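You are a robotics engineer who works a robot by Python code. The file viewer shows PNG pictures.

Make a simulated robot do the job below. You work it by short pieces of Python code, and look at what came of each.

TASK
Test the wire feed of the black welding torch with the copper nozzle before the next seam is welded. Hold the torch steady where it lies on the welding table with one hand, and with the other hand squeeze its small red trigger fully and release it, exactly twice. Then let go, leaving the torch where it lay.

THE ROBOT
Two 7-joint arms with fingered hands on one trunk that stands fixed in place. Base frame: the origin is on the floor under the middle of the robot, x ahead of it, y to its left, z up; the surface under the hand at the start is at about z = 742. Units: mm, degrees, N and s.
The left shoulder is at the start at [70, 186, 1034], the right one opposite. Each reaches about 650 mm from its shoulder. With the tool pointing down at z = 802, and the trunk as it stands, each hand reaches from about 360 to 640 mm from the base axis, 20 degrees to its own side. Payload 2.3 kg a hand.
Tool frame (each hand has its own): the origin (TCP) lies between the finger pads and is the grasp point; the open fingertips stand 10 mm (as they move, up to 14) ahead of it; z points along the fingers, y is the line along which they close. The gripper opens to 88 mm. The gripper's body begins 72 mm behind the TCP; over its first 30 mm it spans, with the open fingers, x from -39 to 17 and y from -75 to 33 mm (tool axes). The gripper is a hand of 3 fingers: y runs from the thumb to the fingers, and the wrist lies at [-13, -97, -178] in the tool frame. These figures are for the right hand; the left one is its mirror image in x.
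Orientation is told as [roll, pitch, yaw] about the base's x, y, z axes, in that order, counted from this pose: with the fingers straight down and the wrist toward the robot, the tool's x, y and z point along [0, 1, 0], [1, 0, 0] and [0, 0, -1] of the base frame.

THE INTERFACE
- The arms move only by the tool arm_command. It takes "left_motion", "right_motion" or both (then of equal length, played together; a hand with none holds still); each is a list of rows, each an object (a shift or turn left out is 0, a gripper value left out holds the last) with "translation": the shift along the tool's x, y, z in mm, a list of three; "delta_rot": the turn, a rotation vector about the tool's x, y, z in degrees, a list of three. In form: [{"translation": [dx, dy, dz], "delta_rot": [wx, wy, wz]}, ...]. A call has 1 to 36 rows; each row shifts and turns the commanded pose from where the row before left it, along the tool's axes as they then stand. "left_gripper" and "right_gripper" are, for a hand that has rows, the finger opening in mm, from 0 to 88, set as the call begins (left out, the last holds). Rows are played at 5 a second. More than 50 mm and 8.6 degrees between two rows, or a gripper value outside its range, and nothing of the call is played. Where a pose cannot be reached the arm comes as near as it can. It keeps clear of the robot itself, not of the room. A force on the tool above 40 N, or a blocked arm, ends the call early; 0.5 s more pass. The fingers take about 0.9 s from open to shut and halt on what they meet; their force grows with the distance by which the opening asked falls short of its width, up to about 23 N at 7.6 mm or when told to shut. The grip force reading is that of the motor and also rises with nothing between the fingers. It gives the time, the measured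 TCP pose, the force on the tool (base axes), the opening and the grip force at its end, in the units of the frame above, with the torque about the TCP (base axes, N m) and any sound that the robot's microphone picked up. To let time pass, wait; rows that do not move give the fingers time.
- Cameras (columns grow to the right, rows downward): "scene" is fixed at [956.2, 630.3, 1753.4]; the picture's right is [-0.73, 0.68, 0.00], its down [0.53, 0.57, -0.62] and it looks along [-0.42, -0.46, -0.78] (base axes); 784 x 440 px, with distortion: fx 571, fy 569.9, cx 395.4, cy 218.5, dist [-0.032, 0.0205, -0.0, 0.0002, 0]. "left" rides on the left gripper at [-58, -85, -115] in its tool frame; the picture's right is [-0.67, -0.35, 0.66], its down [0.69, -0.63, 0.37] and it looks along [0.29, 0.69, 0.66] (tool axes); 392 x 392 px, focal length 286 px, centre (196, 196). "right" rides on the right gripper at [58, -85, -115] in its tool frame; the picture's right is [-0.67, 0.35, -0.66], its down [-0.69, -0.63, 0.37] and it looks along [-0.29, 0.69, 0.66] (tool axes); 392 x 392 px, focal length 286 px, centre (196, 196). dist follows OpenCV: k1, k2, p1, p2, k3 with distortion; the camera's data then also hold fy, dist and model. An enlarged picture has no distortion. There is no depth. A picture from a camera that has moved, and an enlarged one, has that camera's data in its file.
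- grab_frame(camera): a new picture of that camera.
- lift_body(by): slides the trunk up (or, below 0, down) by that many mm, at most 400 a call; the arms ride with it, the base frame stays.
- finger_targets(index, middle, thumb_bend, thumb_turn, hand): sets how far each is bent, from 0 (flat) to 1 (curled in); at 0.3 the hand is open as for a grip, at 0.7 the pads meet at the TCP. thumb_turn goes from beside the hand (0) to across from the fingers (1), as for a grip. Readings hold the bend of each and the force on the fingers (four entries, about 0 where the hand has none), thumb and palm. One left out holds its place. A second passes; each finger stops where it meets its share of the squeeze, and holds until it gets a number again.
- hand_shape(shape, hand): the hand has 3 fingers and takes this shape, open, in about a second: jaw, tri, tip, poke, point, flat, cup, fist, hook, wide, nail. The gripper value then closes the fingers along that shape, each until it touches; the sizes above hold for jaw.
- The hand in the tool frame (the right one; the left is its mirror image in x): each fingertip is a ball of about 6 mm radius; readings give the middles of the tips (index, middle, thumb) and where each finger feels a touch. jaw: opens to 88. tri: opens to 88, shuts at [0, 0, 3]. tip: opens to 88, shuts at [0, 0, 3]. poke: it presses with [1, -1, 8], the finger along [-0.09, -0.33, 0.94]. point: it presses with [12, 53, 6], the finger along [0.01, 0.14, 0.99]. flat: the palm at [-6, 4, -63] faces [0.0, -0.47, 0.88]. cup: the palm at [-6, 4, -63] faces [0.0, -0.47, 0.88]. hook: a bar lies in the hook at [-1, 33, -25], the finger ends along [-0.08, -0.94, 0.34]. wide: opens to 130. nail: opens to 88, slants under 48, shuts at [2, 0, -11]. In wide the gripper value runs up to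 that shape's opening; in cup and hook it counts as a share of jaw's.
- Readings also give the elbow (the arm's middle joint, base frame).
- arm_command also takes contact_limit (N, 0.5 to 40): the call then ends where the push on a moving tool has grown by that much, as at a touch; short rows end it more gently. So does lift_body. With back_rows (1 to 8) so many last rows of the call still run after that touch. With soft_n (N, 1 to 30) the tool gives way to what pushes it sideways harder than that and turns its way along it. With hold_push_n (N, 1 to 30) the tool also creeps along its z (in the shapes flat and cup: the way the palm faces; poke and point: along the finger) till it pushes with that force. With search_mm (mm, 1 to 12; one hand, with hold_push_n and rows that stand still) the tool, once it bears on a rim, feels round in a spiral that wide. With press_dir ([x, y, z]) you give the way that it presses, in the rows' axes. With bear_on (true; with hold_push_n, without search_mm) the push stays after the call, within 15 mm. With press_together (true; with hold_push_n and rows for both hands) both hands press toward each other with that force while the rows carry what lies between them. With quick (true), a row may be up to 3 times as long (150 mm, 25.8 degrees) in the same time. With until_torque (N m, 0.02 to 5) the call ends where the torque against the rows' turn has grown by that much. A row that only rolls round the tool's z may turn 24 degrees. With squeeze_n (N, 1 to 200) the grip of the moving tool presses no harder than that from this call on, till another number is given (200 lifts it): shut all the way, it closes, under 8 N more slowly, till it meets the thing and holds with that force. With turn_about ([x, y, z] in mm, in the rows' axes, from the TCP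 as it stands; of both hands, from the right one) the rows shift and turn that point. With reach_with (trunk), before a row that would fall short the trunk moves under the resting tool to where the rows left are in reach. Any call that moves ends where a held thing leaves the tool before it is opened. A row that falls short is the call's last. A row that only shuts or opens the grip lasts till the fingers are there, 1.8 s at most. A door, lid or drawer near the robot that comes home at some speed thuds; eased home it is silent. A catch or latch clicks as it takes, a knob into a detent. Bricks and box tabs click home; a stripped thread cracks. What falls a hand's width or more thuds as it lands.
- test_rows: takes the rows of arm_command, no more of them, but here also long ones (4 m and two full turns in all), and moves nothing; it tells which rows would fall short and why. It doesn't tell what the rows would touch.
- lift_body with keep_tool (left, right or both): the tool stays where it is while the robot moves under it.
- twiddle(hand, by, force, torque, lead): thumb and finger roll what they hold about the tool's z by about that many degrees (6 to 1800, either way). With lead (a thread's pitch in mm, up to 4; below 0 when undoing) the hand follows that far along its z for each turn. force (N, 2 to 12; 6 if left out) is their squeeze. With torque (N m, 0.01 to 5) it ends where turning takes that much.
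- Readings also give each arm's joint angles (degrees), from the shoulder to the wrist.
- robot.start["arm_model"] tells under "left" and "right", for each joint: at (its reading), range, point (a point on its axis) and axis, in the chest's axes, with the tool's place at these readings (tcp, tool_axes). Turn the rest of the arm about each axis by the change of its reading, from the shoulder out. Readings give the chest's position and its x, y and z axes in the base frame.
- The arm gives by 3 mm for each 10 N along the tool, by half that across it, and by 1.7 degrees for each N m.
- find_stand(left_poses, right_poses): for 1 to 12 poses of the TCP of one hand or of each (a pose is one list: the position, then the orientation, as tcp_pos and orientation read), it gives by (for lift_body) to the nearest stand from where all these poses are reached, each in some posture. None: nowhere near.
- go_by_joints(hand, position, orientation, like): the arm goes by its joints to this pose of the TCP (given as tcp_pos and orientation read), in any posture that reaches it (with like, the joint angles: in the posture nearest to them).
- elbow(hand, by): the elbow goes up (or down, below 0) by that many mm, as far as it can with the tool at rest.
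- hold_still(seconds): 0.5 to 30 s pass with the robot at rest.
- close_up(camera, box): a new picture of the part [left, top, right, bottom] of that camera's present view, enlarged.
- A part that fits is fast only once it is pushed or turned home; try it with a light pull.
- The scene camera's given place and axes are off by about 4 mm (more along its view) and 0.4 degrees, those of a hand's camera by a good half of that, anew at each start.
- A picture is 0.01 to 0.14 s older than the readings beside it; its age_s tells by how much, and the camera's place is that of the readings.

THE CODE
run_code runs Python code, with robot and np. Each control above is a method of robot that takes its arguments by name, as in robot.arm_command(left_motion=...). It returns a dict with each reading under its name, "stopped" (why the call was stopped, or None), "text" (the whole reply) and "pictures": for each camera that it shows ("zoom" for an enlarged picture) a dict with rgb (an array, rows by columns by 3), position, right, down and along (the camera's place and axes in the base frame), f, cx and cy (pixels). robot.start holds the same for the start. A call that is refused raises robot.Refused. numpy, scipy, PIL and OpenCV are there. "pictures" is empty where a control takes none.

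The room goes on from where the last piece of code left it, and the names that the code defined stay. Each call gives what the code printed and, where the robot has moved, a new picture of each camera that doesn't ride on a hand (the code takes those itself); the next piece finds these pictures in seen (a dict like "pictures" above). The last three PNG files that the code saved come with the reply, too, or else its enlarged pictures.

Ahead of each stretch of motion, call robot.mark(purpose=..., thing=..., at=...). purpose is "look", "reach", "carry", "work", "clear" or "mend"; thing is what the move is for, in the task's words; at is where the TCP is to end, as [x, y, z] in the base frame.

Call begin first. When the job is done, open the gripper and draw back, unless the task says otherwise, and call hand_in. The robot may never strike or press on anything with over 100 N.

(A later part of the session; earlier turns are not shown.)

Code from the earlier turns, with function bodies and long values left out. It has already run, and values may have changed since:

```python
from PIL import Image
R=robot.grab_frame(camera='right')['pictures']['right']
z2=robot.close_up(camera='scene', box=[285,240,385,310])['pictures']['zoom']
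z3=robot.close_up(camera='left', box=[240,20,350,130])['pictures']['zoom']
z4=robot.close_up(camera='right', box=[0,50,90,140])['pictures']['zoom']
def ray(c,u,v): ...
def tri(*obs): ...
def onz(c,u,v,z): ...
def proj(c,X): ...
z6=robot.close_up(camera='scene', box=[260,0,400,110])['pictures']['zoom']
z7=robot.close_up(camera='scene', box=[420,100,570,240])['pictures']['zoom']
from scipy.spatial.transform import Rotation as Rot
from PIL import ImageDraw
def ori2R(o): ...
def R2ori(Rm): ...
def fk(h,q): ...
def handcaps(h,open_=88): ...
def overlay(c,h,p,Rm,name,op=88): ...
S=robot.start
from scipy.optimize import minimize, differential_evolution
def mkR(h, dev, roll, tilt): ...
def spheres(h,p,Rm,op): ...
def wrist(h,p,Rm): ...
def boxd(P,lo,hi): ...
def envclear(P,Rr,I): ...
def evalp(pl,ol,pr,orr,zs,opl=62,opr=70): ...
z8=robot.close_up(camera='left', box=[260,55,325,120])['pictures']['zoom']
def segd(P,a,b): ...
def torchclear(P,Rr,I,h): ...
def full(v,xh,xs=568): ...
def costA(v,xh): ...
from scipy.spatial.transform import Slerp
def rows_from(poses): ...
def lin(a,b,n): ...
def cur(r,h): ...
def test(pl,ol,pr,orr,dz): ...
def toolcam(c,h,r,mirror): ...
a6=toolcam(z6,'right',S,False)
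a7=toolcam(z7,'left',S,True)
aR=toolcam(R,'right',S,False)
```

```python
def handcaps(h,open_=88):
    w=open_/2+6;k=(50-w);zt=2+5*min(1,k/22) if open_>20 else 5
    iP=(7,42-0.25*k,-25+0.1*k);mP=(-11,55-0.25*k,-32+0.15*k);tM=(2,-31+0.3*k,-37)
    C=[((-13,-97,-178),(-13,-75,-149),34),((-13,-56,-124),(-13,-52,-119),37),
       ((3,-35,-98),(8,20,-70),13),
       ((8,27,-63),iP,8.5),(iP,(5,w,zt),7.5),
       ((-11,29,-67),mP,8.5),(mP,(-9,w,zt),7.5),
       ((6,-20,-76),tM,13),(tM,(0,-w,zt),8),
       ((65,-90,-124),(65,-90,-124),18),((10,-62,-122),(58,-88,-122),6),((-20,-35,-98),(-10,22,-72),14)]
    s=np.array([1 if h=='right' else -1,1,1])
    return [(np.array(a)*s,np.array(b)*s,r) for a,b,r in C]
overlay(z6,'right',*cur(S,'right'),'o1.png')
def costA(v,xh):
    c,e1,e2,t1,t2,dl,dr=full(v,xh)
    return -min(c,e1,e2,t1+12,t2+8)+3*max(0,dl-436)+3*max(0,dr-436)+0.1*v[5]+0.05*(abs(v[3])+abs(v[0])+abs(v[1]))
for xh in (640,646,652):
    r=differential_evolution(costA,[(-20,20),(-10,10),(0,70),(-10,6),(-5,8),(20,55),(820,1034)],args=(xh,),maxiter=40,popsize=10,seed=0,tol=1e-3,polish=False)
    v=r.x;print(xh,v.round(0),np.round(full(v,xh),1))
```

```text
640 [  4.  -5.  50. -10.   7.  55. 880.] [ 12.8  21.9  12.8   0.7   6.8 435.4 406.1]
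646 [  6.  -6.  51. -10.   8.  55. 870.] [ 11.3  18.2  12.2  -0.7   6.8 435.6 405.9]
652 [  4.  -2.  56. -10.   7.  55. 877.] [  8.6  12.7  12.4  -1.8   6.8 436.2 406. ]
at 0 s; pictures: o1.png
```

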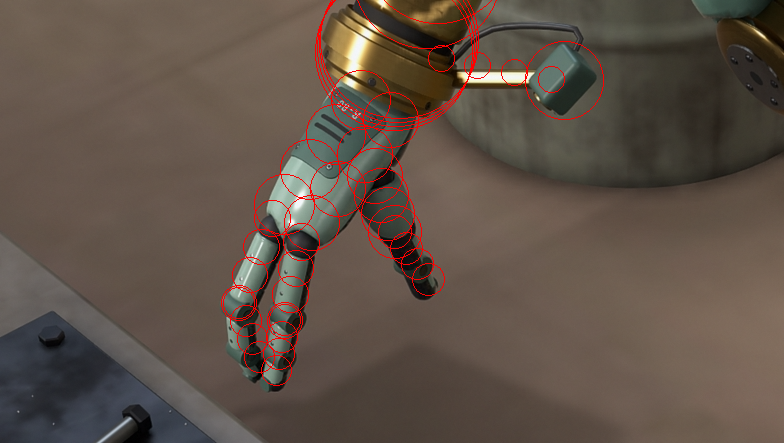

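```python
for xs in (568,578,588,600,620):
    print(xs, np.round(full(np.array([5,-3,53,-8,6,55,880]),648,xs),1))
    test([648,65.5,760],(5,-3,53),[xs,70,760],(-8,6,55),154)
```

```text
568 [  9.5  18.   13.3  -0.8   6.7 436.2 403.3]
every row is in reach
left fingertips at the last pose, as now bent (base frame): [[649.0, 15.0, 911.0], [659.0, 16.0, 922.0], [643.0, 114.0, 911.0]]
right fingertips at the last pose, as now bent (base frame): [[558.0, 117.0, 903.0], [567.0, 121.0, 914.0], [574.0, 21.0, 918.0]]
---
578 [  3.3  18.   13.3  -0.8   2.3 436.2 412.6]
every row is in reach
left fingertips at the last pose, as now bent (base frame): [[649.0, 15.0, 911.0], [659.0, 16.0, 922.0], [643.0, 114.0, 911.0]]
right fingertips at the last pose, as now bent (base frame): [[568.0, 117.0, 903.0], [577.0, 121.0, 914.0], [584.0, 21.0, 919.0]]
---
588 [ -1.6  18.   13.3  -0.8   1.5 436.2 421.9]
every row is in reach
left fingertips at the last pose, as now bent (base frame): [[649.0, 15.0, 911.0], [659.0, 16.0, 922.0], [643.0, 114.0, 911.0]]
right fingertips at the last pose, as now bent (base frame): [[578.0, 117.0, 904.0], [587.0, 121.0, 914.0], [594.0, 21.0, 919.0]]
---
600 [ -5.2  18.   13.3  -0.8   1.5 436.2 433.1]
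every row is in reach
left fingertips at the last pose, as now bent (base frame): [[649.0, 15.0, 911.0], [659.0, 16.0, 922.0], [643.0, 114.0, 911.0]]
right fingertips at the last pose, as now bent (base frame): [[590.0, 117.0, 904.0], [599.0, 121.0, 914.0], [606.0, 21.0, 919.0]]
---
620 [-19.5  18.   13.3  -0.8   1.5 436.2 451.8]
right hand would fall short: row 13, 14, 15, 16, 17, 18 (row 13: joint 7 at its end (1 is at the shoulder); short by 14.0 mm and 5.0 degrees; no clear posture reaches the last pose from here; with reach_with the robot looks for a place from which the rows are in reach)
left fingertips at the last pose, as now bent (base frame): [[649.0, 15.0, 911.0], [659.0, 16.0, 922.0], [643.0, 114.0, 911.0]]
right fingertips at the last pose, as now bent (base frame): [[610.0, 117.0, 904.0], [619.0, 121.0, 914.0], [626.0, 21.0, 919.0]]
---
at 0 s; pictures: scene
```

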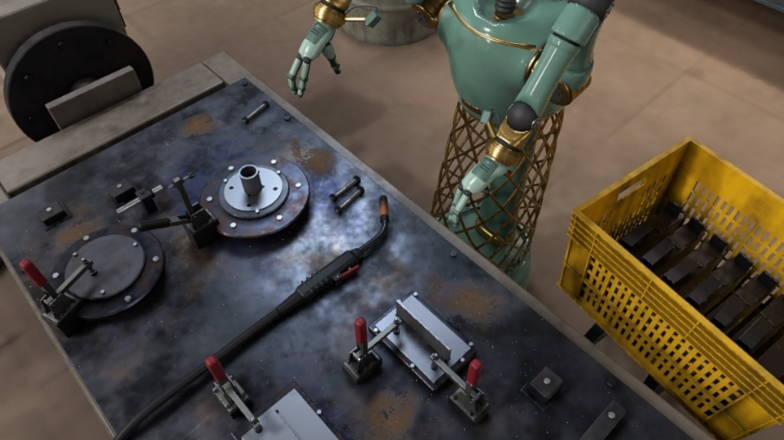

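```python
names=['wrist','cuff','palmA','iProx','iDist','mProx','mDist','tBase','tDist','cam','stalk','palmB']
def report(pl,ol,pr,orr,zs,opl=36,opr=62):
    pl=np.array(pl,float);pr=np.array(pr,float)
    RL=mkR('left',*ol);RR=mkR('right',*orr)
    A=spheres('left',pl,RL,opl);B=spheres('right',pr,RR,opr)
    D=np.linalg.norm(A[0][:,None]-B[0][None],axis=2)-A[1][:,None]-B[1][None]
    prs={}
    for i in range(12):
        for j in range(12): prs[(names[i],names[j])]=D[A[2]==i][:,B[2]==j].min()
    print(' pairs',[(k,round(v,1)) for k,v in sorted(prs.items(),key=lambda x:x[1])[:4]])
    print(' reach',np.linalg.norm(wrist('left',pl,RL)-[70,185,zs]).round(1),np.linalg.norm(wrist('right',pr,RR)-[70,-187,zs]).round(1),wrist('left',pl,RL).round(),wrist('right',pr,RR).round())
    for h,(P,Rr,I),p,Rm,op in (('left',A,pl,RL,opl),('right',B,pr,RR,opr)):
        m=I==9
        cam=P[m][0]
        nz=(segd(P,[440,38,756],[394,-15,756])-11-Rr).min();nk=(segd(P,[535,66,756],[470,65,756])-8-Rr).min()
        hc=handcaps(h,op if h=='left' else 44)
        print(' ',h,'cam',cam.round(),'nozzle',round(nz,1),'neck',round(nk,1),'bolts',round((boxd(P,[410,-110,700],[500,-55,762])-Rr).min(),1),'bracket',round((boxd(P,[605,80,745],[622.5,93.5,766])-Rr).min(),1),'tips',[(p+Rm@hc[k][1]).round(1).tolist() for k in (4,6,8)])
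report([648,65.5,760],(5,-3,53),[568,70,760],(-8,6,55),880)
report([646,65.5,761],(3,4,53),[566,70,761],(-8,6,55),885)
report([646,65.5,761],(0,4,54),[566,70,761],(-10,6,56),885)
report([646,65.5,761],(0,0,54),[566,70,761],(-10,6,52),885)
report([646,65.5,761],(-5,4,58),[566,70,761],(-10,6,55),880)
report([646,65.5,761],(10,4,50),[566,70,761],(-10,6,55),890)
```

```text
pairs [(('cuff', 'mProx'), np.float64(9.5)), (('cuff', 'palmB'), np.float64(9.5)), (('stalk', 'mProx'), np.float64(10.9)), (('palmA', 'tDist'), np.float64(16.6))]
 reach 436.2 403.3 [505. 156. 872.] [443. -33. 882.]
  left cam [502. 144. 778.] nozzle 96.1 neck 44.2 bolts 123.3 bracket -0.6 tips [[652.7, 41.4, 753.1], [661.0, 42.7, 764.2], [651.5, 89.6, 754.5]]
  right cam [443. -36. 787.] nozzle 30.4 neck 15.7 bolts 13.5 bracket 28.7 tips [[567.1, 97.1, 749.0], [574.9, 99.4, 760.4], [577.6, 42.8, 758.9]]
 pairs [(('cuff', 'palmB'), np.float64(12.5)), (('palmA', 'tDist'), np.float64(13.9)), (('cuff', 'mProx'), np.float64(14.9)), (('stalk', 'mProx'), np.float64(15.0))]
 reach 438.9 401.4 [507. 147. 885.] [441. -33. 883.]
  left cam [503. 146. 790.] nozzle 101.1 neck 44.4 bolts 119.7 bracket 2.9 tips [[649.8, 42.3, 751.1], [658.3, 42.0, 762.3], [650.3, 90.0, 758.5]]
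  right cam [441. -36. 788.] nozzle 29.7 neck 16.2 bolts 14.3 bracket 30.5 tips [[565.1, 97.1, 750.0], [572.9, 99.4, 761.4], [575.6, 42.8, 759.9]]
 pairs [(('palmA', 'tDist'), np.float64(12.0)), (('iProx', 'tDist'), np.float64(14.4)), (('cuff', 'palmB'), np.float64(16.4)), (('cuff', 'mProx'), np.float64(17.0))]
 reach 440.7 401.3 [510. 154. 883.] [443. -38. 881.]
  left cam [507. 154. 788.] nozzle 108.7 neck 42.4 bolts 120.5 bracket 2.8 tips [[648.7, 42.1, 751.2], [657.0, 41.3, 762.5], [651.7, 89.7, 758.6]]
  right cam [444. -41. 786.] nozzle 33.4 neck 16.6 bolts 9.7 bracket 31.9 tips [[564.3, 97.1, 750.1], [571.8, 99.7, 761.6], [576.6, 43.2, 760.0]]
 pairs [(('cuff', 'mProx'), np.float64(11.8)), (('cuff', 'palmB'), np.float64(12.3)), (('palmA', 'tDist'), np.float64(13.4)), (('iProx', 'tDist'), np.float64(16.4))]
 reach 440.3 409.4 [510. 162. 876.] [450. -36. 890.]
  left cam [507. 155. 781.] nozzle 108.8 neck 42.4 bolts 122.7 bracket 1.2 tips [[648.7, 41.5, 752.8], [657.0, 41.5, 764.2], [651.7, 89.5, 756.9]]
  right cam [445. -39. 795.] nozzle 38.6 neck 18.0 bolts 18.8 bracket 31.6 tips [[563.7, 97.0, 749.9], [572.0, 99.6, 760.8], [576.3, 43.1, 759.6]]
 pairs [(('palmA', 'tDist'), np.float64(8.5)), (('iProx', 'tDist'), np.float64(9.8)), (('cuff', 'mProx'), np.float64(12.2)), (('cuff', 'palmB'), np.float64(15.3))]
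 reach 440.7 403.2 [510. 167. 873.] [444. -37. 883.]
  left cam [515. 166. 778.] nozzle 117.6 neck 36.7 bolts 121.6 bracket 1.5 tips [[647.2, 41.9, 751.4], [654.6, 40.4, 763.2], [654.0, 89.1, 759.0]]
  right cam [444. -40. 788.] nozzle 34.5 neck 16.9 bolts 12.0 bracket 31.8 tips [[564.1, 97.1, 750.0], [571.8, 99.7, 761.4], [576.6, 43.2, 759.9]]
 pairs [(('stalk', 'mProx'), np.float64(8.5)), (('cam', 'mProx'), np.float64(8.8)), (('cam', 'palmB'), np.float64(12.0)), (('stalk', 'palmB'), np.float64(12.2))]
 reach 438.1 403.3 [505. 130. 892.] [444. -37. 883.]
  left cam [496. 128. 797.] nozzle 84.8 neck 48.2 bolts 119.4 bracket 1.4 tips [[652.2, 42.9, 751.0], [661.2, 43.7, 761.7], [647.1, 90.3, 758.2]]
  right cam [444. -40. 788.] nozzle 34.5 neck 16.9 bolts 12.0 bracket 31.8 tips [[564.1, 97.1, 750.0], [571.8, 99.7, 761.4], [576.6, 43.2, 759.9]]
at 0 s; pictures: none, as the robot has not moved
```

```python
PL=np.array([644,65.5,761.]);OL=(4,4,53.5);PR=np.array([566.5,71,762.]);OR=(-7,3,55)
report(PL,OL,PR,OR,885,opl=54,opr=64)
report(PL,OL,PR,OR,885,opl=35,opr=60)
def ease(t): t=np.clip(t,0,1);return 0.5*(t*t*(3-2*t))+0.5*(t-np.sin(2*np.pi*t)/(2*np.pi)*0.6)
def path(a,b,n,t0=0,t1=1,bulge=(0,0,0)):
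    s=Slerp([0,1],Rot.from_matrix([a[1],b[1]]));out=[]
    for t in np.linspace(0,1,n+1):
        u=float(np.clip(ease((t-t0)/(t1-t0)),0,1))
        out.append((a[0]+(b[0]-a[0])*u+4*u*(1-u)*np.array(bulge),s(u).as_matrix()))
    return out
def hh(l,r,opl=54,opr=64):
    o=[]
    for a,b in zip(l,r):
        A=spheres('left',*a,opl);B=spheres('right',*b,opr)
        o.append((np.linalg.norm(A[0][:,None]-B[0][None],axis=2)-A[1][:,None]-B[1][None]).min())
    return np.round(o,0)
up=np.array([0,0,150.])
gl=(PL+up,mkR('left',*OL));gr=(PR+up,mkR('right',*OR))
for tl,tr,bl,br in [((0,1),(0,1),(0,0,0),(0,0,0)),((0,1),(0,0.85),(0,20,25),(0,0,-10)),((0,1),(0,0.85),(0,10,50),(0,0,-10)),((0,0.85),(0,1),(0,0,10),(0,-20,-35))]:
    l=path(cur(S,'left'),gl,24,*tl,bulge=bl);r=path(cur(S,'right'),gr,24,*tr,bulge=br)
    print(hh(l,r)[8:], max(np.linalg.norm(x['delta_rot']) for x in rows_from(l)+rows_from(r)).round(1))
```

```text
pairs [(('cuff', 'palmB'), np.float64(6.9)), (('cuff', 'mProx'), np.float64(9.0)), (('stalk', 'mProx'), np.float64(10.9)), (('palmA', 'tDist'), np.float64(12.9))]
 reach 434.7 399.9 [503. 144. 884.] [440. -36. 880.]
  left cam [500. 144. 789.] nozzle 97.0 neck 42.6 bolts 117.6 bracket 0.4 tips [[648.0, 33.3, 751.2], [656.4, 33.1, 762.4], [646.4, 98.9, 759.8]]
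  right cam [440. -34. 785.] nozzle 26.0 neck 15.9 bolts 12.7 bracket 30.5 tips [[566.0, 98.7, 752.4], [573.9, 100.3, 763.9], [575.6, 43.7, 759.5]]
 pairs [(('cuff', 'palmB'), np.float64(6.9)), (('cuff', 'mProx'), np.float64(9.0)), (('stalk', 'mProx'), np.float64(11.1)), (('palmA', 'tDist'), np.float64(13.0))]
 reach 434.7 399.9 [503. 144. 884.] [440. -36. 880.]
  left cam [500. 144. 789.] nozzle 97.0 neck 42.6 bolts 117.6 bracket 0.7 tips [[648.2, 42.9, 751.2], [656.6, 42.7, 762.4], [648.0, 89.6, 758.5]]
  right cam [440. -34. 785.] nozzle 26.0 neck 15.5 bolts 12.7 bracket 29.1 tips [[566.0, 98.7, 752.4], [573.9, 100.3, 763.9], [575.6, 43.7, 759.5]]
[171. 161. 152. 121.  91.  62.  35.  11.  -9. -14. -17. -12.  -3.   1.
   3.   5.   7.] 7.0
[164. 157. 134. 104.  75.  42.  13.  -7.  -4.  -1.   0.   7.  10.   7.
   7.   7.   7.] 8.3
[153. 146. 122.  94.  64.  32.   8.   8.  10.   7.  10.  12.  14.  10.
   8.   7.   7.] 8.3
[171. 165. 141. 111.  84.  55.  28.   8.   1.   3.   7.  12.  12.  11.
  10.   8.   7.] 7.6
at 0 s; pictures: none, as the robot has not moved
```

```python
_hc=handcaps
def handcaps(h,open_=88):
    C=_hc(h,open_);s=np.array([1 if h=='right' else -1,1,1])
    C[11]=(np.array((-12,-35,-98))*s,np.array((-11,22,-72))*s,13)
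    return C
PL=np.array([644,65.5,761.]);OL=(2,4,54);PR=np.array([566.5,71,762.]);OR=(-7,3,55)
report(PL,OL,PR,OR,885,opl=54,opr=64)
up=np.array([0,0,150.])
gl=(PL+up+[0,0,4],mkR('left',*OL));gr=(PR+up,mkR('right',*OR))
for tl,tr,bl,br in [((0,1),(0,0.85),(0,10,50),(0,0,-10)),((0,1),(0,0.9),(0,15,65),(0,0,-15)),((0,1),(0,1),(0,15,60),(0,0,-35)),((0,0.9),(0,1),(0,10,50),(0,-10,-40))]:
    l=path(cur(S,'left'),gl,24,*tl,bulge=bl);r=path(cur(S,'right'),gr,24,*tr,bulge=br)
    print(hh(l,r)[10:], max(np.linalg.norm(x['delta_rot']) for x in rows_from(l)+rows_from(r)).round(1))
    print(robot.test_rows(left_motion=rows_from(l),right_motion=rows_from(r))['text'])
```

```text
pairs [(('cuff', 'palmB'), np.float64(8.2)), (('cuff', 'mProx'), np.float64(9.2)), (('palmA', 'tDist'), np.float64(12.1)), (('stalk', 'mProx'), np.float64(13.0))]
 reach 436.1 399.9 [505. 149. 883.] [440. -36. 880.]
  left cam [502. 149. 788.] nozzle 102.2 neck 41.5 bolts 118.2 bracket 1.1 tips [[646.9, 33.2, 751.2], [655.2, 32.7, 762.5], [647.6, 98.8, 759.9]]
  right cam [440. -34. 785.] nozzle 26.0 neck 15.9 bolts 12.7 bracket 30.5 tips [[566.0, 98.7, 752.4], [573.9, 100.3, 763.9], [575.6, 43.7, 759.5]]
[123.  94.  63.  32.   9.   9.  11.   9.  12.  14.  16.  14.  12.  11.
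  11.] 8.3
every row is in reach
left fingertips at the last pose, as now bent (base frame): [[643.0, 16.0, 906.0], [652.0, 15.0, 917.0], [642.0, 115.0, 918.0]]
right fingertips at the last pose, as now bent (base frame): [[558.0, 119.0, 904.0], [566.0, 122.0, 915.0], [572.0, 21.0, 914.0]]
[137. 111.  82.  52.  29.  18.  21.  19.  17.  19.  19.  17.  14.  12.
  11.] 7.8
every row is in reach
left fingertips at the last pose, as now bent (base frame): [[643.0, 16.0, 907.0], [652.0, 15.0, 917.0], [642.0, 115.0, 918.0]]
right fingertips at the last pose, as now bent (base frame): [[558.0, 119.0, 904.0], [567.0, 122.0, 915.0], [572.0, 21.0, 914.0]]
[154. 129. 106.  77.  51.  32.  24.  22.  22.  19.  19.  20.  15.  12.
  11.] 7.0
every row is in reach
left fingertips at the last pose, as now bent (base frame): [[643.0, 16.0, 907.0], [652.0, 15.0, 917.0], [642.0, 115.0, 918.0]]
right fingertips at the last pose, as now bent (base frame): [[558.0, 119.0, 904.0], [567.0, 122.0, 915.0], [572.0, 21.0, 914.0]]
[146. 120.  95.  66.  42.  25.  17.  16.  16.  17.  20.  16.  14.  12.
  11.] 7.3
every row is in reach
left fingertips at the last pose, as now bent (base frame): [[643.0, 16.0, 906.0], [652.0, 15.0, 917.0], [642.0, 115.0, 918.0]]
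right fingertips at the last pose, as now bent (base frame): [[558.0, 119.0, 904.0], [566.0, 121.0, 915.0], [572.0, 21.0, 914.0]]
at 0 s; pictures: scene
```

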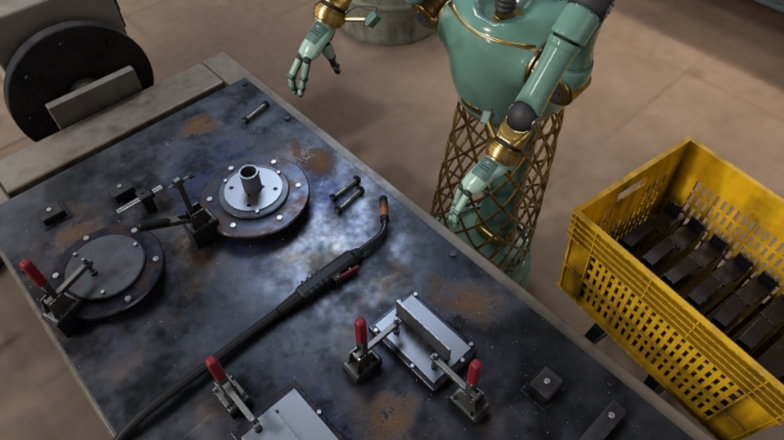

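```python
DT=145
gl=(PL+[-13,0,52+DT],mkR('left',*OL));gr=(PR+[-15,0,42+DT],mkR('right',*OR))
l=path(cur(S,'left'),gl,22,0,1,bulge=(0,15,45));r=path(cur(S,'right'),gr,22,0,1,bulge=(0,0,-30))
c=hh(l,r);print(c)
t=robot.test_rows(left_motion=rows_from(l),right_motion=rows_from(r))['text'];print(t)
if c.min()>12 and t.startswith('every'):
    robot.mark(purpose='reach',thing='welding torch handle (left hand) and its red trigger (right hand)',at=gl[0].tolist())
    r1=robot.arm_command(left_motion=rows_from(l),right_motion=rows_from(r),left_gripper=56,right_gripper=66)
    print(r1['text']);print(gl[0],R2ori(gl[1]),gr[0],R2ori(gr[1]))
```

```text
[240. 235. 227. 217. 205. 192. 179. 168. 159. 154. 130. 103.  72.  43.
  23.  18.  17.  17.  19.  23.  19.  17.  16.]
every row is in reach
left fingertips at the last pose, as now bent (base frame): [[630.0, 16.0, 949.0], [639.0, 15.0, 960.0], [629.0, 115.0, 961.0]]
right fingertips at the last pose, as now bent (base frame): [[543.0, 119.0, 941.0], [551.0, 122.0, 952.0], [557.0, 21.0, 951.0]]
time: 5.7
left_tcp_pos: [629.5, 64.6, 957.7]
left_orientation: [54.1, 3.8, -87.8]
left_ft_force: [0.2, -1.1, 0.5]
left_wrist_torque: [-0.01, -0.01, -0.01]
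left_gripper_width: 56.9
left_grasp_force: 0.1
left_shape: jaw
left_bend: [0.45, 0.45, 0.44, 0.99]
left_finger forces: [0.1, 0.1, 0.0, 0.0, 0.0, 0.0]
left_fingertips: [[-4.5, 32.8, 4.4], [9.3, 34.8, 3.5], [0.5, -34.7, 3.4]]
left_joint angles: [106.0, 17.0, 66.5, 50.4, -48.3, -27.9, -91.0]
left_elbow: [288.3, 236.1, 1087.8]
right_tcp_pos: [551.2, 69.9, 949.4]
right_orientation: [-54.9, 3.1, 96.9]
right_ft_force: [0.2, 1.3, -0.7]
right_wrist_torque: [0.01, 0.01, -0.02]
right_gripper_width: 64.5
right_grasp_force: 0.1
right_shape: jaw
right_bend: [0.4, 0.4, 0.41, 0.99]
right_finger forces: [0.0, 0.0, 0.0, 0.0, 0.0, 0.0]
right_fingertips: [[5.1, 39.2, 2.5], [-8.9, 38.2, 3.5], [0.7, -40.3, 1.6]]
right_joint angles: [125.3, -2.0, 38.7, 74.1, 35.5, -4.2, -141.5]
right_elbow: [264.7, -162.3, 1153.2]
left joints allow a turn about the tool's z of: [10.0, -40.0]
right joints allow a turn about the tool's z of: [140.0, -30.0]
trunk travel left (down, up): [-592.0, 248.0]
chest position: [5.1, 1.5, 1033.3]
chest axes: [[1.0, 0.0, -0.0063], [0.0, 1.0, -0.0009], [0.0063, 0.0009, 1.0]]
[631.   65.5 958. ] [ 54.   4. -88.] [551.5  71.  949. ] [-55.   3.  97.]
at 6 s; pictures: scene
```

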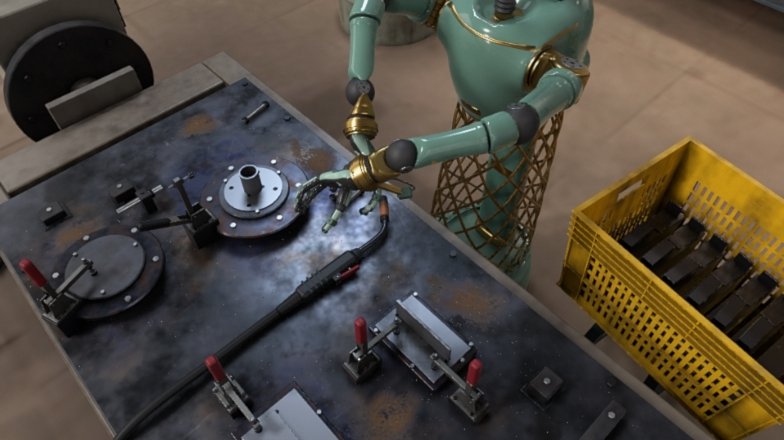

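```python
robot.mark(purpose='reach',thing='welding torch handle (left hand) and its red trigger (right hand)',at=[630,65,813])
r2=robot.lift_body(by=-145)
print(r2['text'])
L2=robot.grab_frame(camera='left')['pictures']['left']
R2=robot.grab_frame(camera='right')['pictures']['right']
s2=robot.close_up(camera='scene', box=[270,180,430,320])['pictures']['zoom']
Image.fromarray(L2['rgb']).resize((1176,1176),Image.LANCZOS).save('l.png')
Image.fromarray(R2['rgb']).resize((1176,1176),Image.LANCZOS).save('r.png')
Image.fromarray(s2['rgb']).save('s.png')
```

```text
time: 8.0
left_tcp_pos: [628.1, 64.5, 812.6]
left_orientation: [54.0, 4.0, -87.9]
left_ft_force: [0.1, 0.0, -0.4]
left_wrist_torque: [-0.01, 0.01, 0.0]
left_gripper_width: 56.9
left_grasp_force: 0.0
left_shape: jaw
left_bend: [0.45, 0.45, 0.44, 0.99]
left_finger forces: [0.1, 0.0, 0.0, 0.0, 0.0, 0.0]
left_fingertips: [[-4.5, 32.8, 4.4], [9.3, 34.8, 3.5], [0.5, -34.7, 3.4]]
left_joint angles: [105.1, 17.1, 68.3, 50.1, -50.7, -28.5, -90.2]
left_elbow: [285.4, 232.6, 938.9]
right_tcp_pos: [548.5, 70.4, 804.6]
right_orientation: [-54.9, 3.2, 96.9]
right_ft_force: [0.3, 0.1, -0.8]
right_wrist_torque: [0.02, -0.01, 0.02]
right_gripper_width: 64.5
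right_grasp_force: 0.2
right_shape: jaw
right_bend: [0.4, 0.4, 0.41, 0.99]
right_finger forces: [0.0, 0.0, 0.1, 0.0, 0.0, 0.0]
right_fingertips: [[5.1, 39.2, 2.5], [-8.9, 38.2, 3.5], [0.7, -40.3, 1.6]]
right_joint angles: [125.1, -2.1, 38.6, 73.8, 35.1, -4.4, -141.2]
right_elbow: [269.6, -164.5, 1006.4]
trunk travel left (down, up): [-447.0, 393.0]
chest position: [5.8, 1.0, 890.9]
chest axes: [[1.0, 0.0, -0.0062], [0.0, 1.0, -0.0009], [0.0062, 0.0009, 1.0]]
at 8 s; pictures: scene, l.png, r.png, s.png
```

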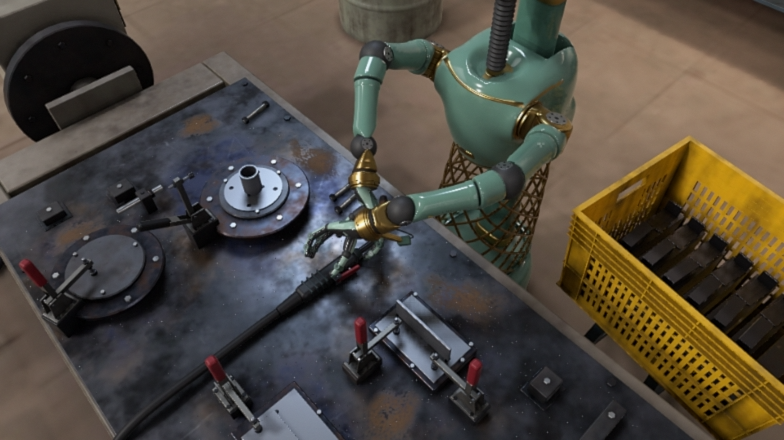

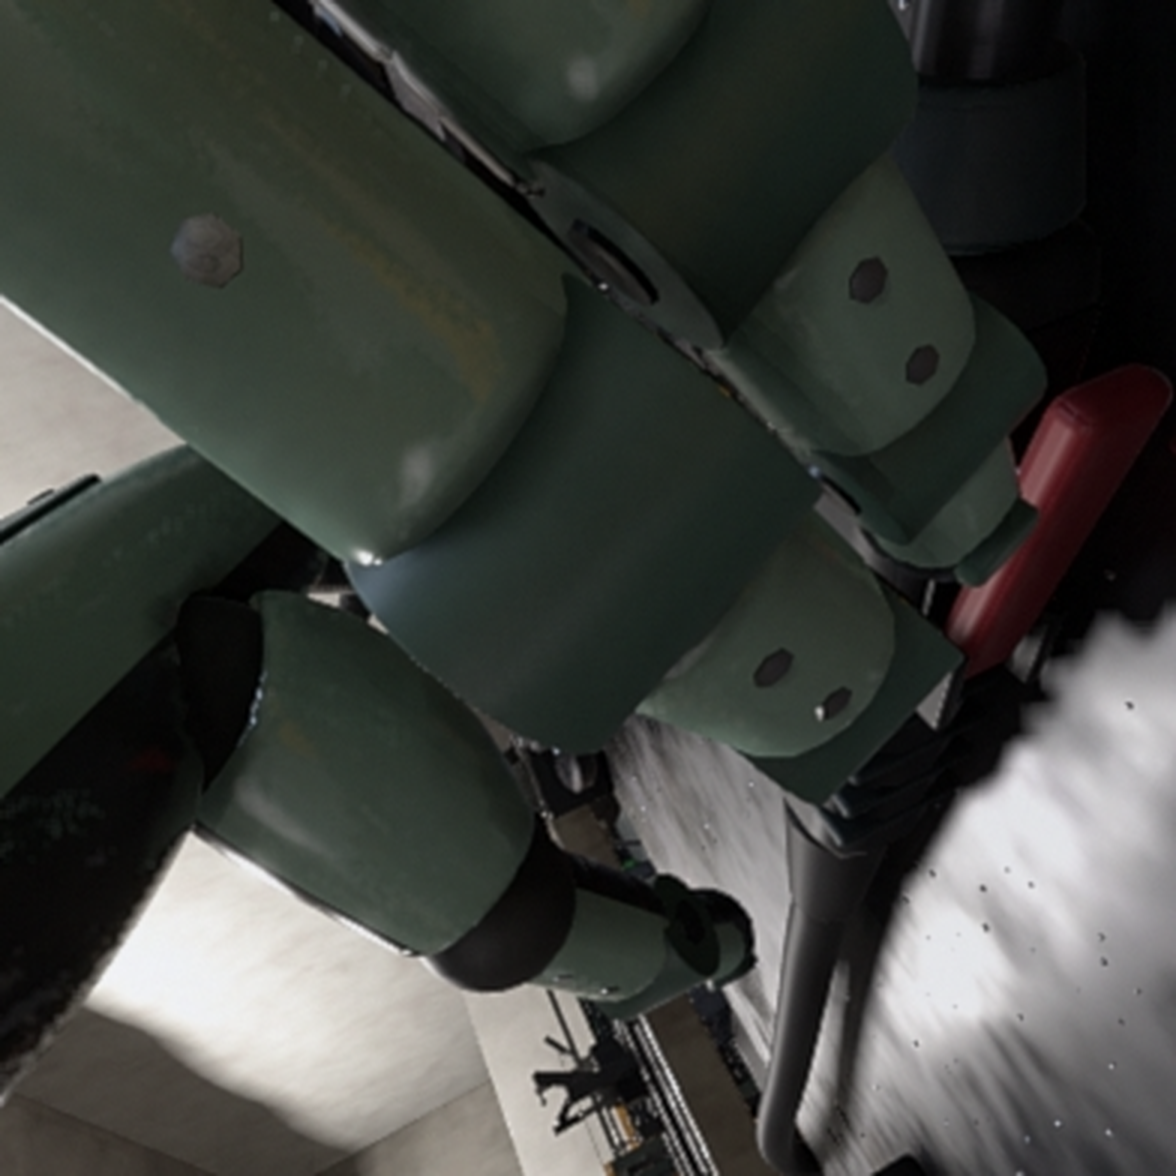

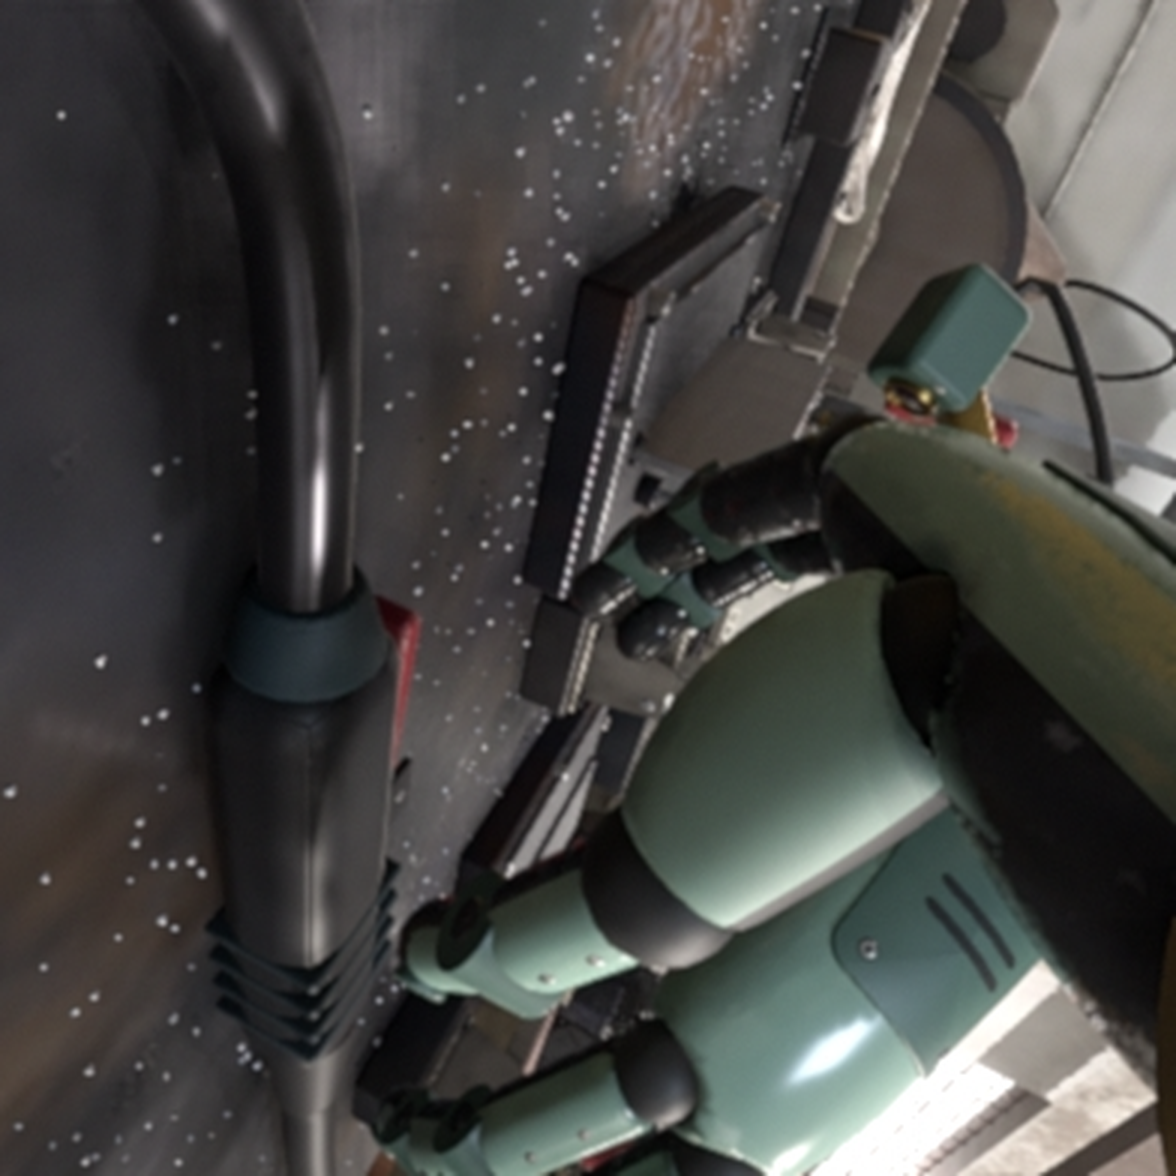

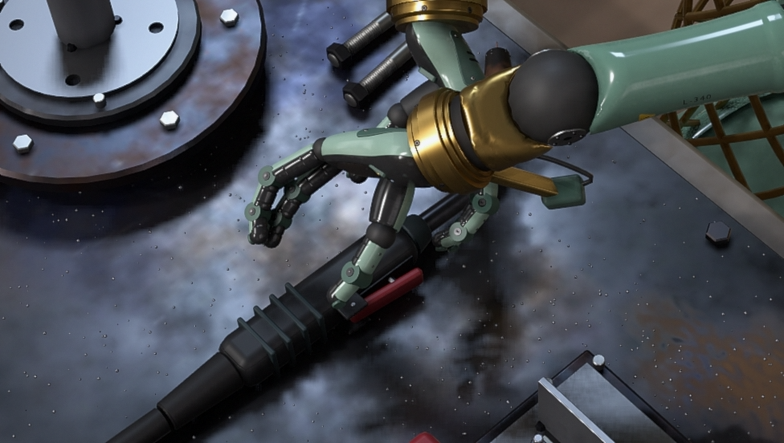

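```python
R2z=robot.close_up(camera='right', box=[30,180,220,370])['pictures']['zoom']
def marks(c,pts,name,sc=3):
    im=Image.fromarray(c['rgb']).resize((c['rgb'].shape[1]*sc,c['rgb'].shape[0]*sc),Image.LANCZOS);d=ImageDraw.Draw(im)
    for X in pts:
        u=proj(c,X)*sc;d.ellipse([u[0]-3,u[1]-3,u[0]+3,u[1]+3],outline=(255,255,0))
    im.save(name)
pts=[[x,y,z] for x in (635.6,648.7,661.8,674.9) for y,z in ((48,771),(83.4,771),(48,742))]+[[562.4,93.9,761.8],[559.5,83.3,763.6],[613.1,87.8,767.2],[605.3,93.3,766],[533,66.8,758]]
marks(R2z,pts,'r.png');marks(L2,pts,'l.png')
print('tip top L0-L2',tri((z3,595/3,805/3),(L2,1078/3,408/3)))
print('tip top L2-R2',tri((R2,408/3,617/3),(L2,1078/3,408/3)))
print('rib1 R top',tri((R2,313/3,976/3),(z3,498/3,236/3)),tri((R2,313/3,976/3),(z4,121,230)))
print('rib4 R top',tri((R2,313/3,1054/3),(z3,331/3,161/3)),tri((R2,313/3,1054/3),(z4,207,185)))
print('rib1 R bot',tri((R2,209/3,929/3),(z4,98,280)))
```

```text
tip top L0-L2 (array([554.8,  96.1, 769.5]), [0.5, 0.5])
tip top L2-R2 (array([558.8,  92.3, 762.3]), [2.0, 2.0])
rib1 R top (array([633.9,  49.5, 770. ]), [2.3, 2.3]) (array([642.5,  51.5, 765.4]), [2.7, 2.7])
rib4 R top (array([673.7,  49.1, 769.9]), [1.8, 1.8]) (array([682.6,  50.7, 766.2]), [2.3, 2.3])
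rib1 R bot (array([641.1,  49.8, 737.7]), [1.8, 1.8])
at 8 s; pictures: r.png, l.png
```

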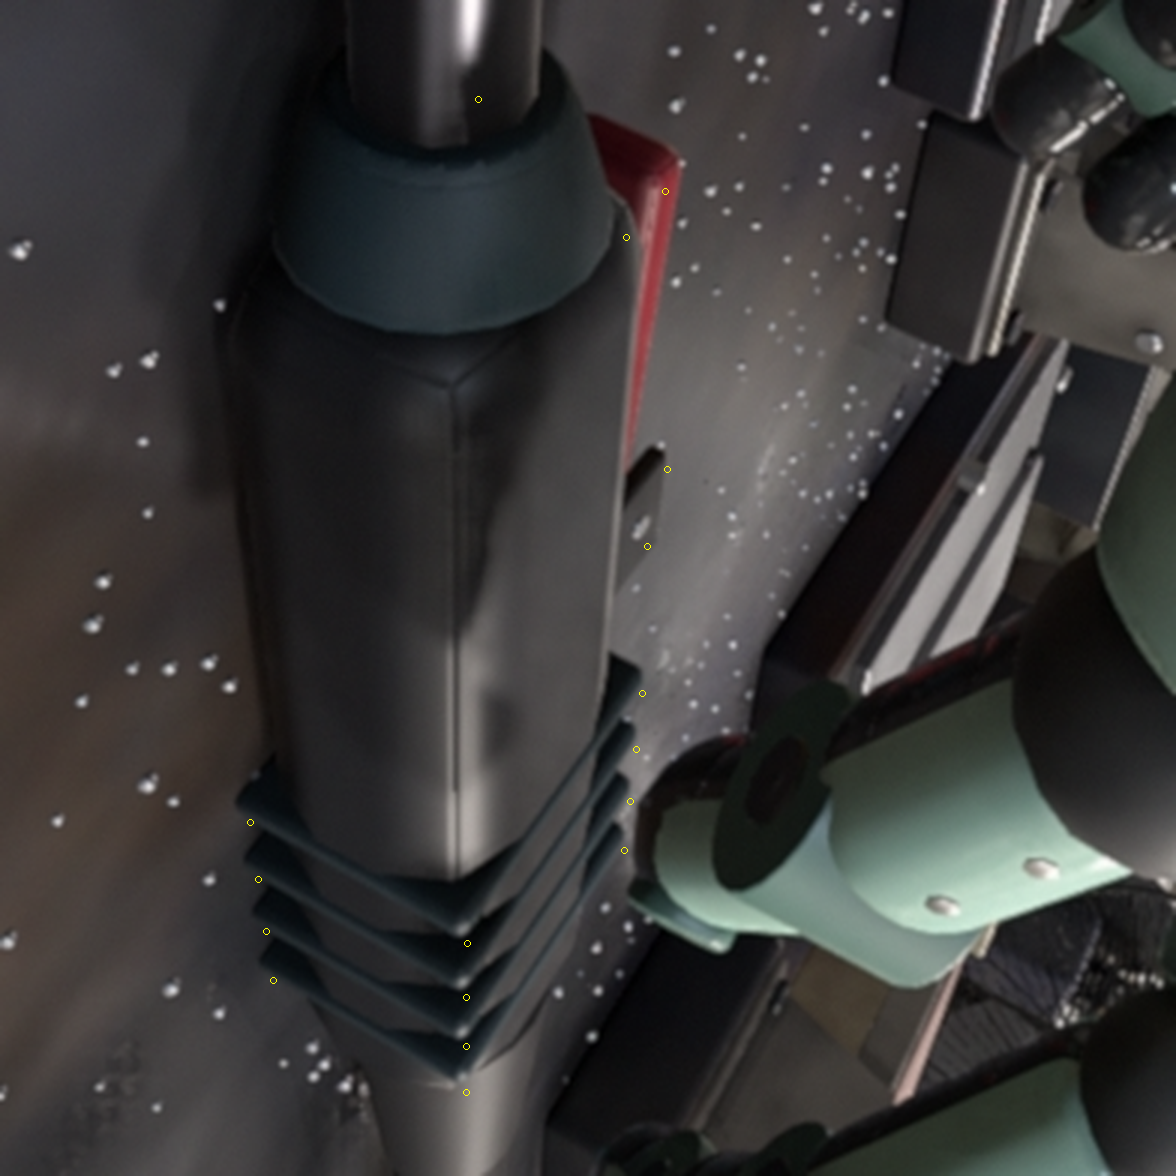

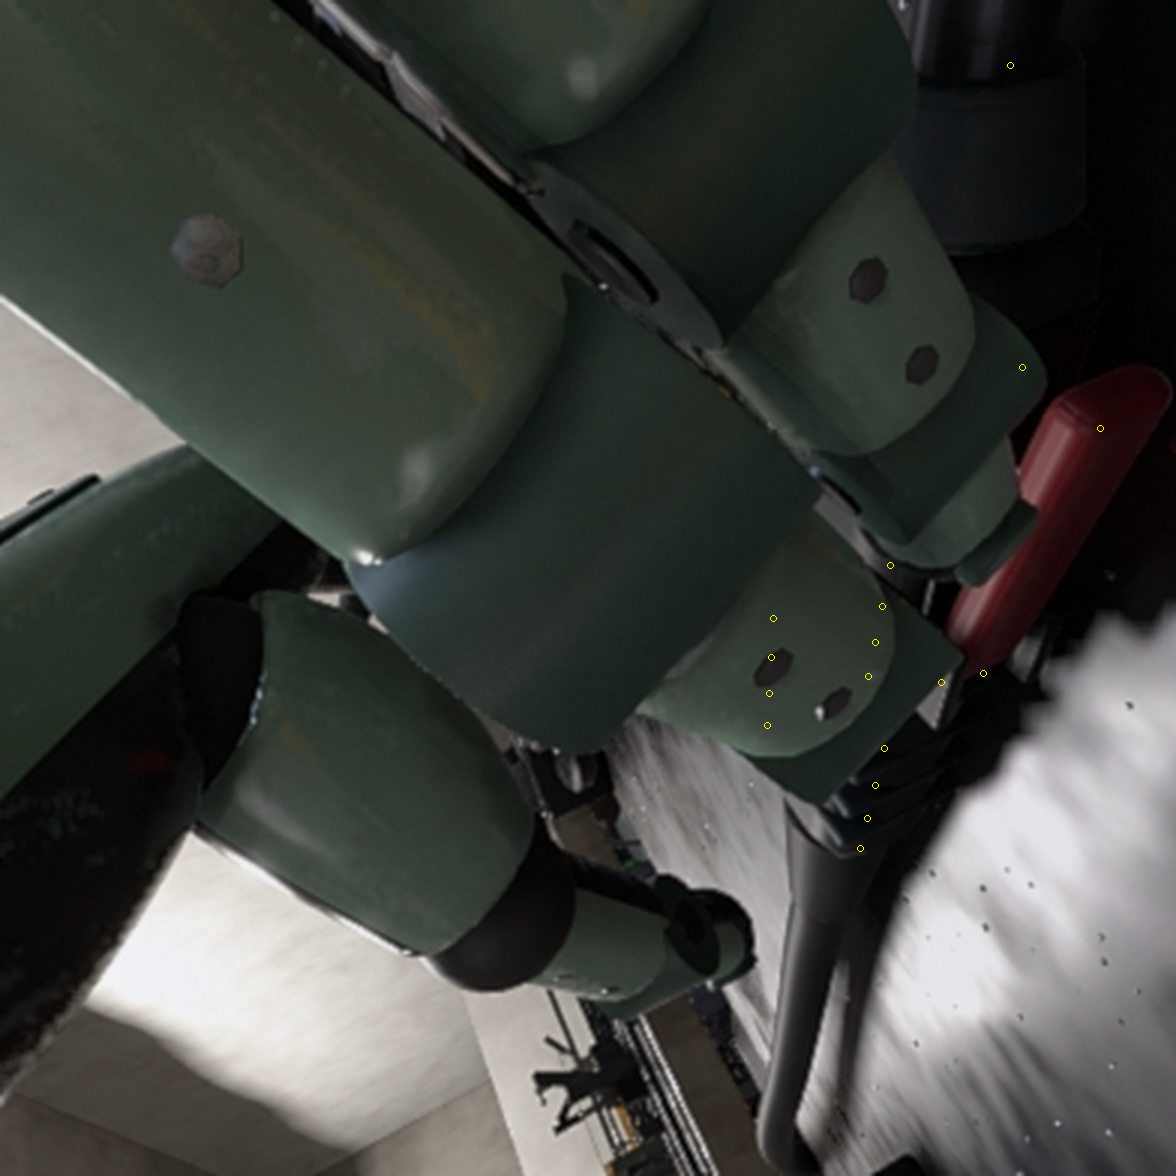

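```python
from scipy.optimize import least_squares
views={'s':(z2,0),'l0':(z3,1),'r0':(z4,2),'l2':(L2,1),'r2':(R2z,2)}
obs={
'pin':{'s':(409,229),'l0':(124.5,193),'r2':(641/3,526/3)},
'brk':{'s':(438.5,227.5),'l0':(126,214.3),'r2':(659/3,449/3),'l2':(965/3,660/3)},
'tip':{'s':(540,160),'l0':(198.3,268.3),'r2':(668/3,168/3),'l2':(1078/3,408/3)},
'R1':{'s':(278,188.5),'l0':(166,79.5),'r0':(121,230),'r2':(459/3,928/3)},
'R2':{'s':(246.5,211.5),'l0':(146,70.5),'r0':(152,215),'r2':(459/3,982/3)},
'R3':{'s':(214.5,234.5),'l0':(128,62.5),'r0':(180,200),'r2':(459/3,1030/3)},
'R4':{'s':(182.5,258),'l0':(110.5,54.5),'r0':(206,186),'r2':(459/3,1075/3)},
'L1':{'s':(345,256),'l0':(96,157),'r0':(30,148),'r2':(636/3,674/3)},
'L2':{'s':(312.5,279),'l0':(78.5,147),'r0':(62,134),'r2':(630/3,730/3)},
'L3':{'s':(280,303),'l0':(62,136.5),'r0':(93,120),'r2':(624/3,783/3)},
'L4':{'s':(247.5,327),'l0':(46,127),'r0':(123,107),'r2':(617/3,832/3)},
'B1':{'r0':(98,279),'r2':(243/3,802/3)},
}
keys=list(obs)
def adj(c,e):
    B=np.array([c['right'],c['down'],c['along']]).T
    B2=B@Rot.from_rotvec(np.radians(e[3:])).as_matrix()
    o=dict(c);o['position']=c['position']+B@e[:3];o['right'],o['down'],o['along']=B2.T;return o
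X0=np.array([tri(*[(views[v][0],*u) for v,u in obs[k].items()])[0] for k in keys])
def res(x):
    E=x[:18].reshape(3,6);X=x[18:].reshape(-1,3);r=[]
    r+=list(E[0]/[3,3,5,.3,.3,.3])+list(E[1]/[1.7,1.7,2.5,.2,.2,.2])+list(E[2]/[1.7,1.7,2.5,.2,.2,.2])
    cs={v:adj(c,E[i]) for v,(c,i) in views.items()}
    for k,P in zip(keys,X):
        for v,u in obs[k].items():
            c=cs[v];w=(P-c['position'])@c['along'];r+=list((proj(c,P)-u)*w/c['f']/0.6)
    r.append((X[-1,2]-743)/1.5)
    return np.array(r)
o=least_squares(res,np.r_[np.zeros(18),X0.ravel()]);EE=o.x[:18].reshape(3,6);print(EE.round(2),np.sqrt(np.mean(o.fun[18:]**2)))
for k,P in zip(keys,o.x[18:].reshape(-1,3)):print(k,P.round(1))
s3=robot.close_up(camera='scene', box=[295,215,385,285])['pictures']['zoom']
tips=[cur(r2,h)[0]+cur(r2,h)[1]@np.array(t) for h in('left','right') for t in r2[h+'_fingertips']]
marks(adj(s3,EE[0]),tips,'s.png',2);marks(adj(R2z,EE[2]),tips,'r.png');marks(adj(L2,EE[1]),tips,'l.png')
```

```text
[[ 0.23 -0.54 -2.93  0.06  0.    0.11]
 [ 1.74 -0.56  0.54  0.06  0.2  -0.02]
 [-0.48  2.01 -0.39 -0.1  -0.24 -0.14]] 0.33712754075970636
pin [611.5  85.4 766.1]
brk [603.9  90.9 764.9]
tip [560.7  91.8 761.4]
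R1 [634.3  46.  770.1]
R2 [647.5  45.8 770.1]
R3 [660.4  45.8 770. ]
R4 [673.2  45.9 769.9]
L1 [634.2  81.  769.6]
L2 [647.2  80.9 769.6]
L3 [660.4  80.9 769.7]
L4 [673.5  80.8 769.6]
B1 [633.6  45.8 741.7]
at 8 s; pictures: s.png, r.png, l.png
```

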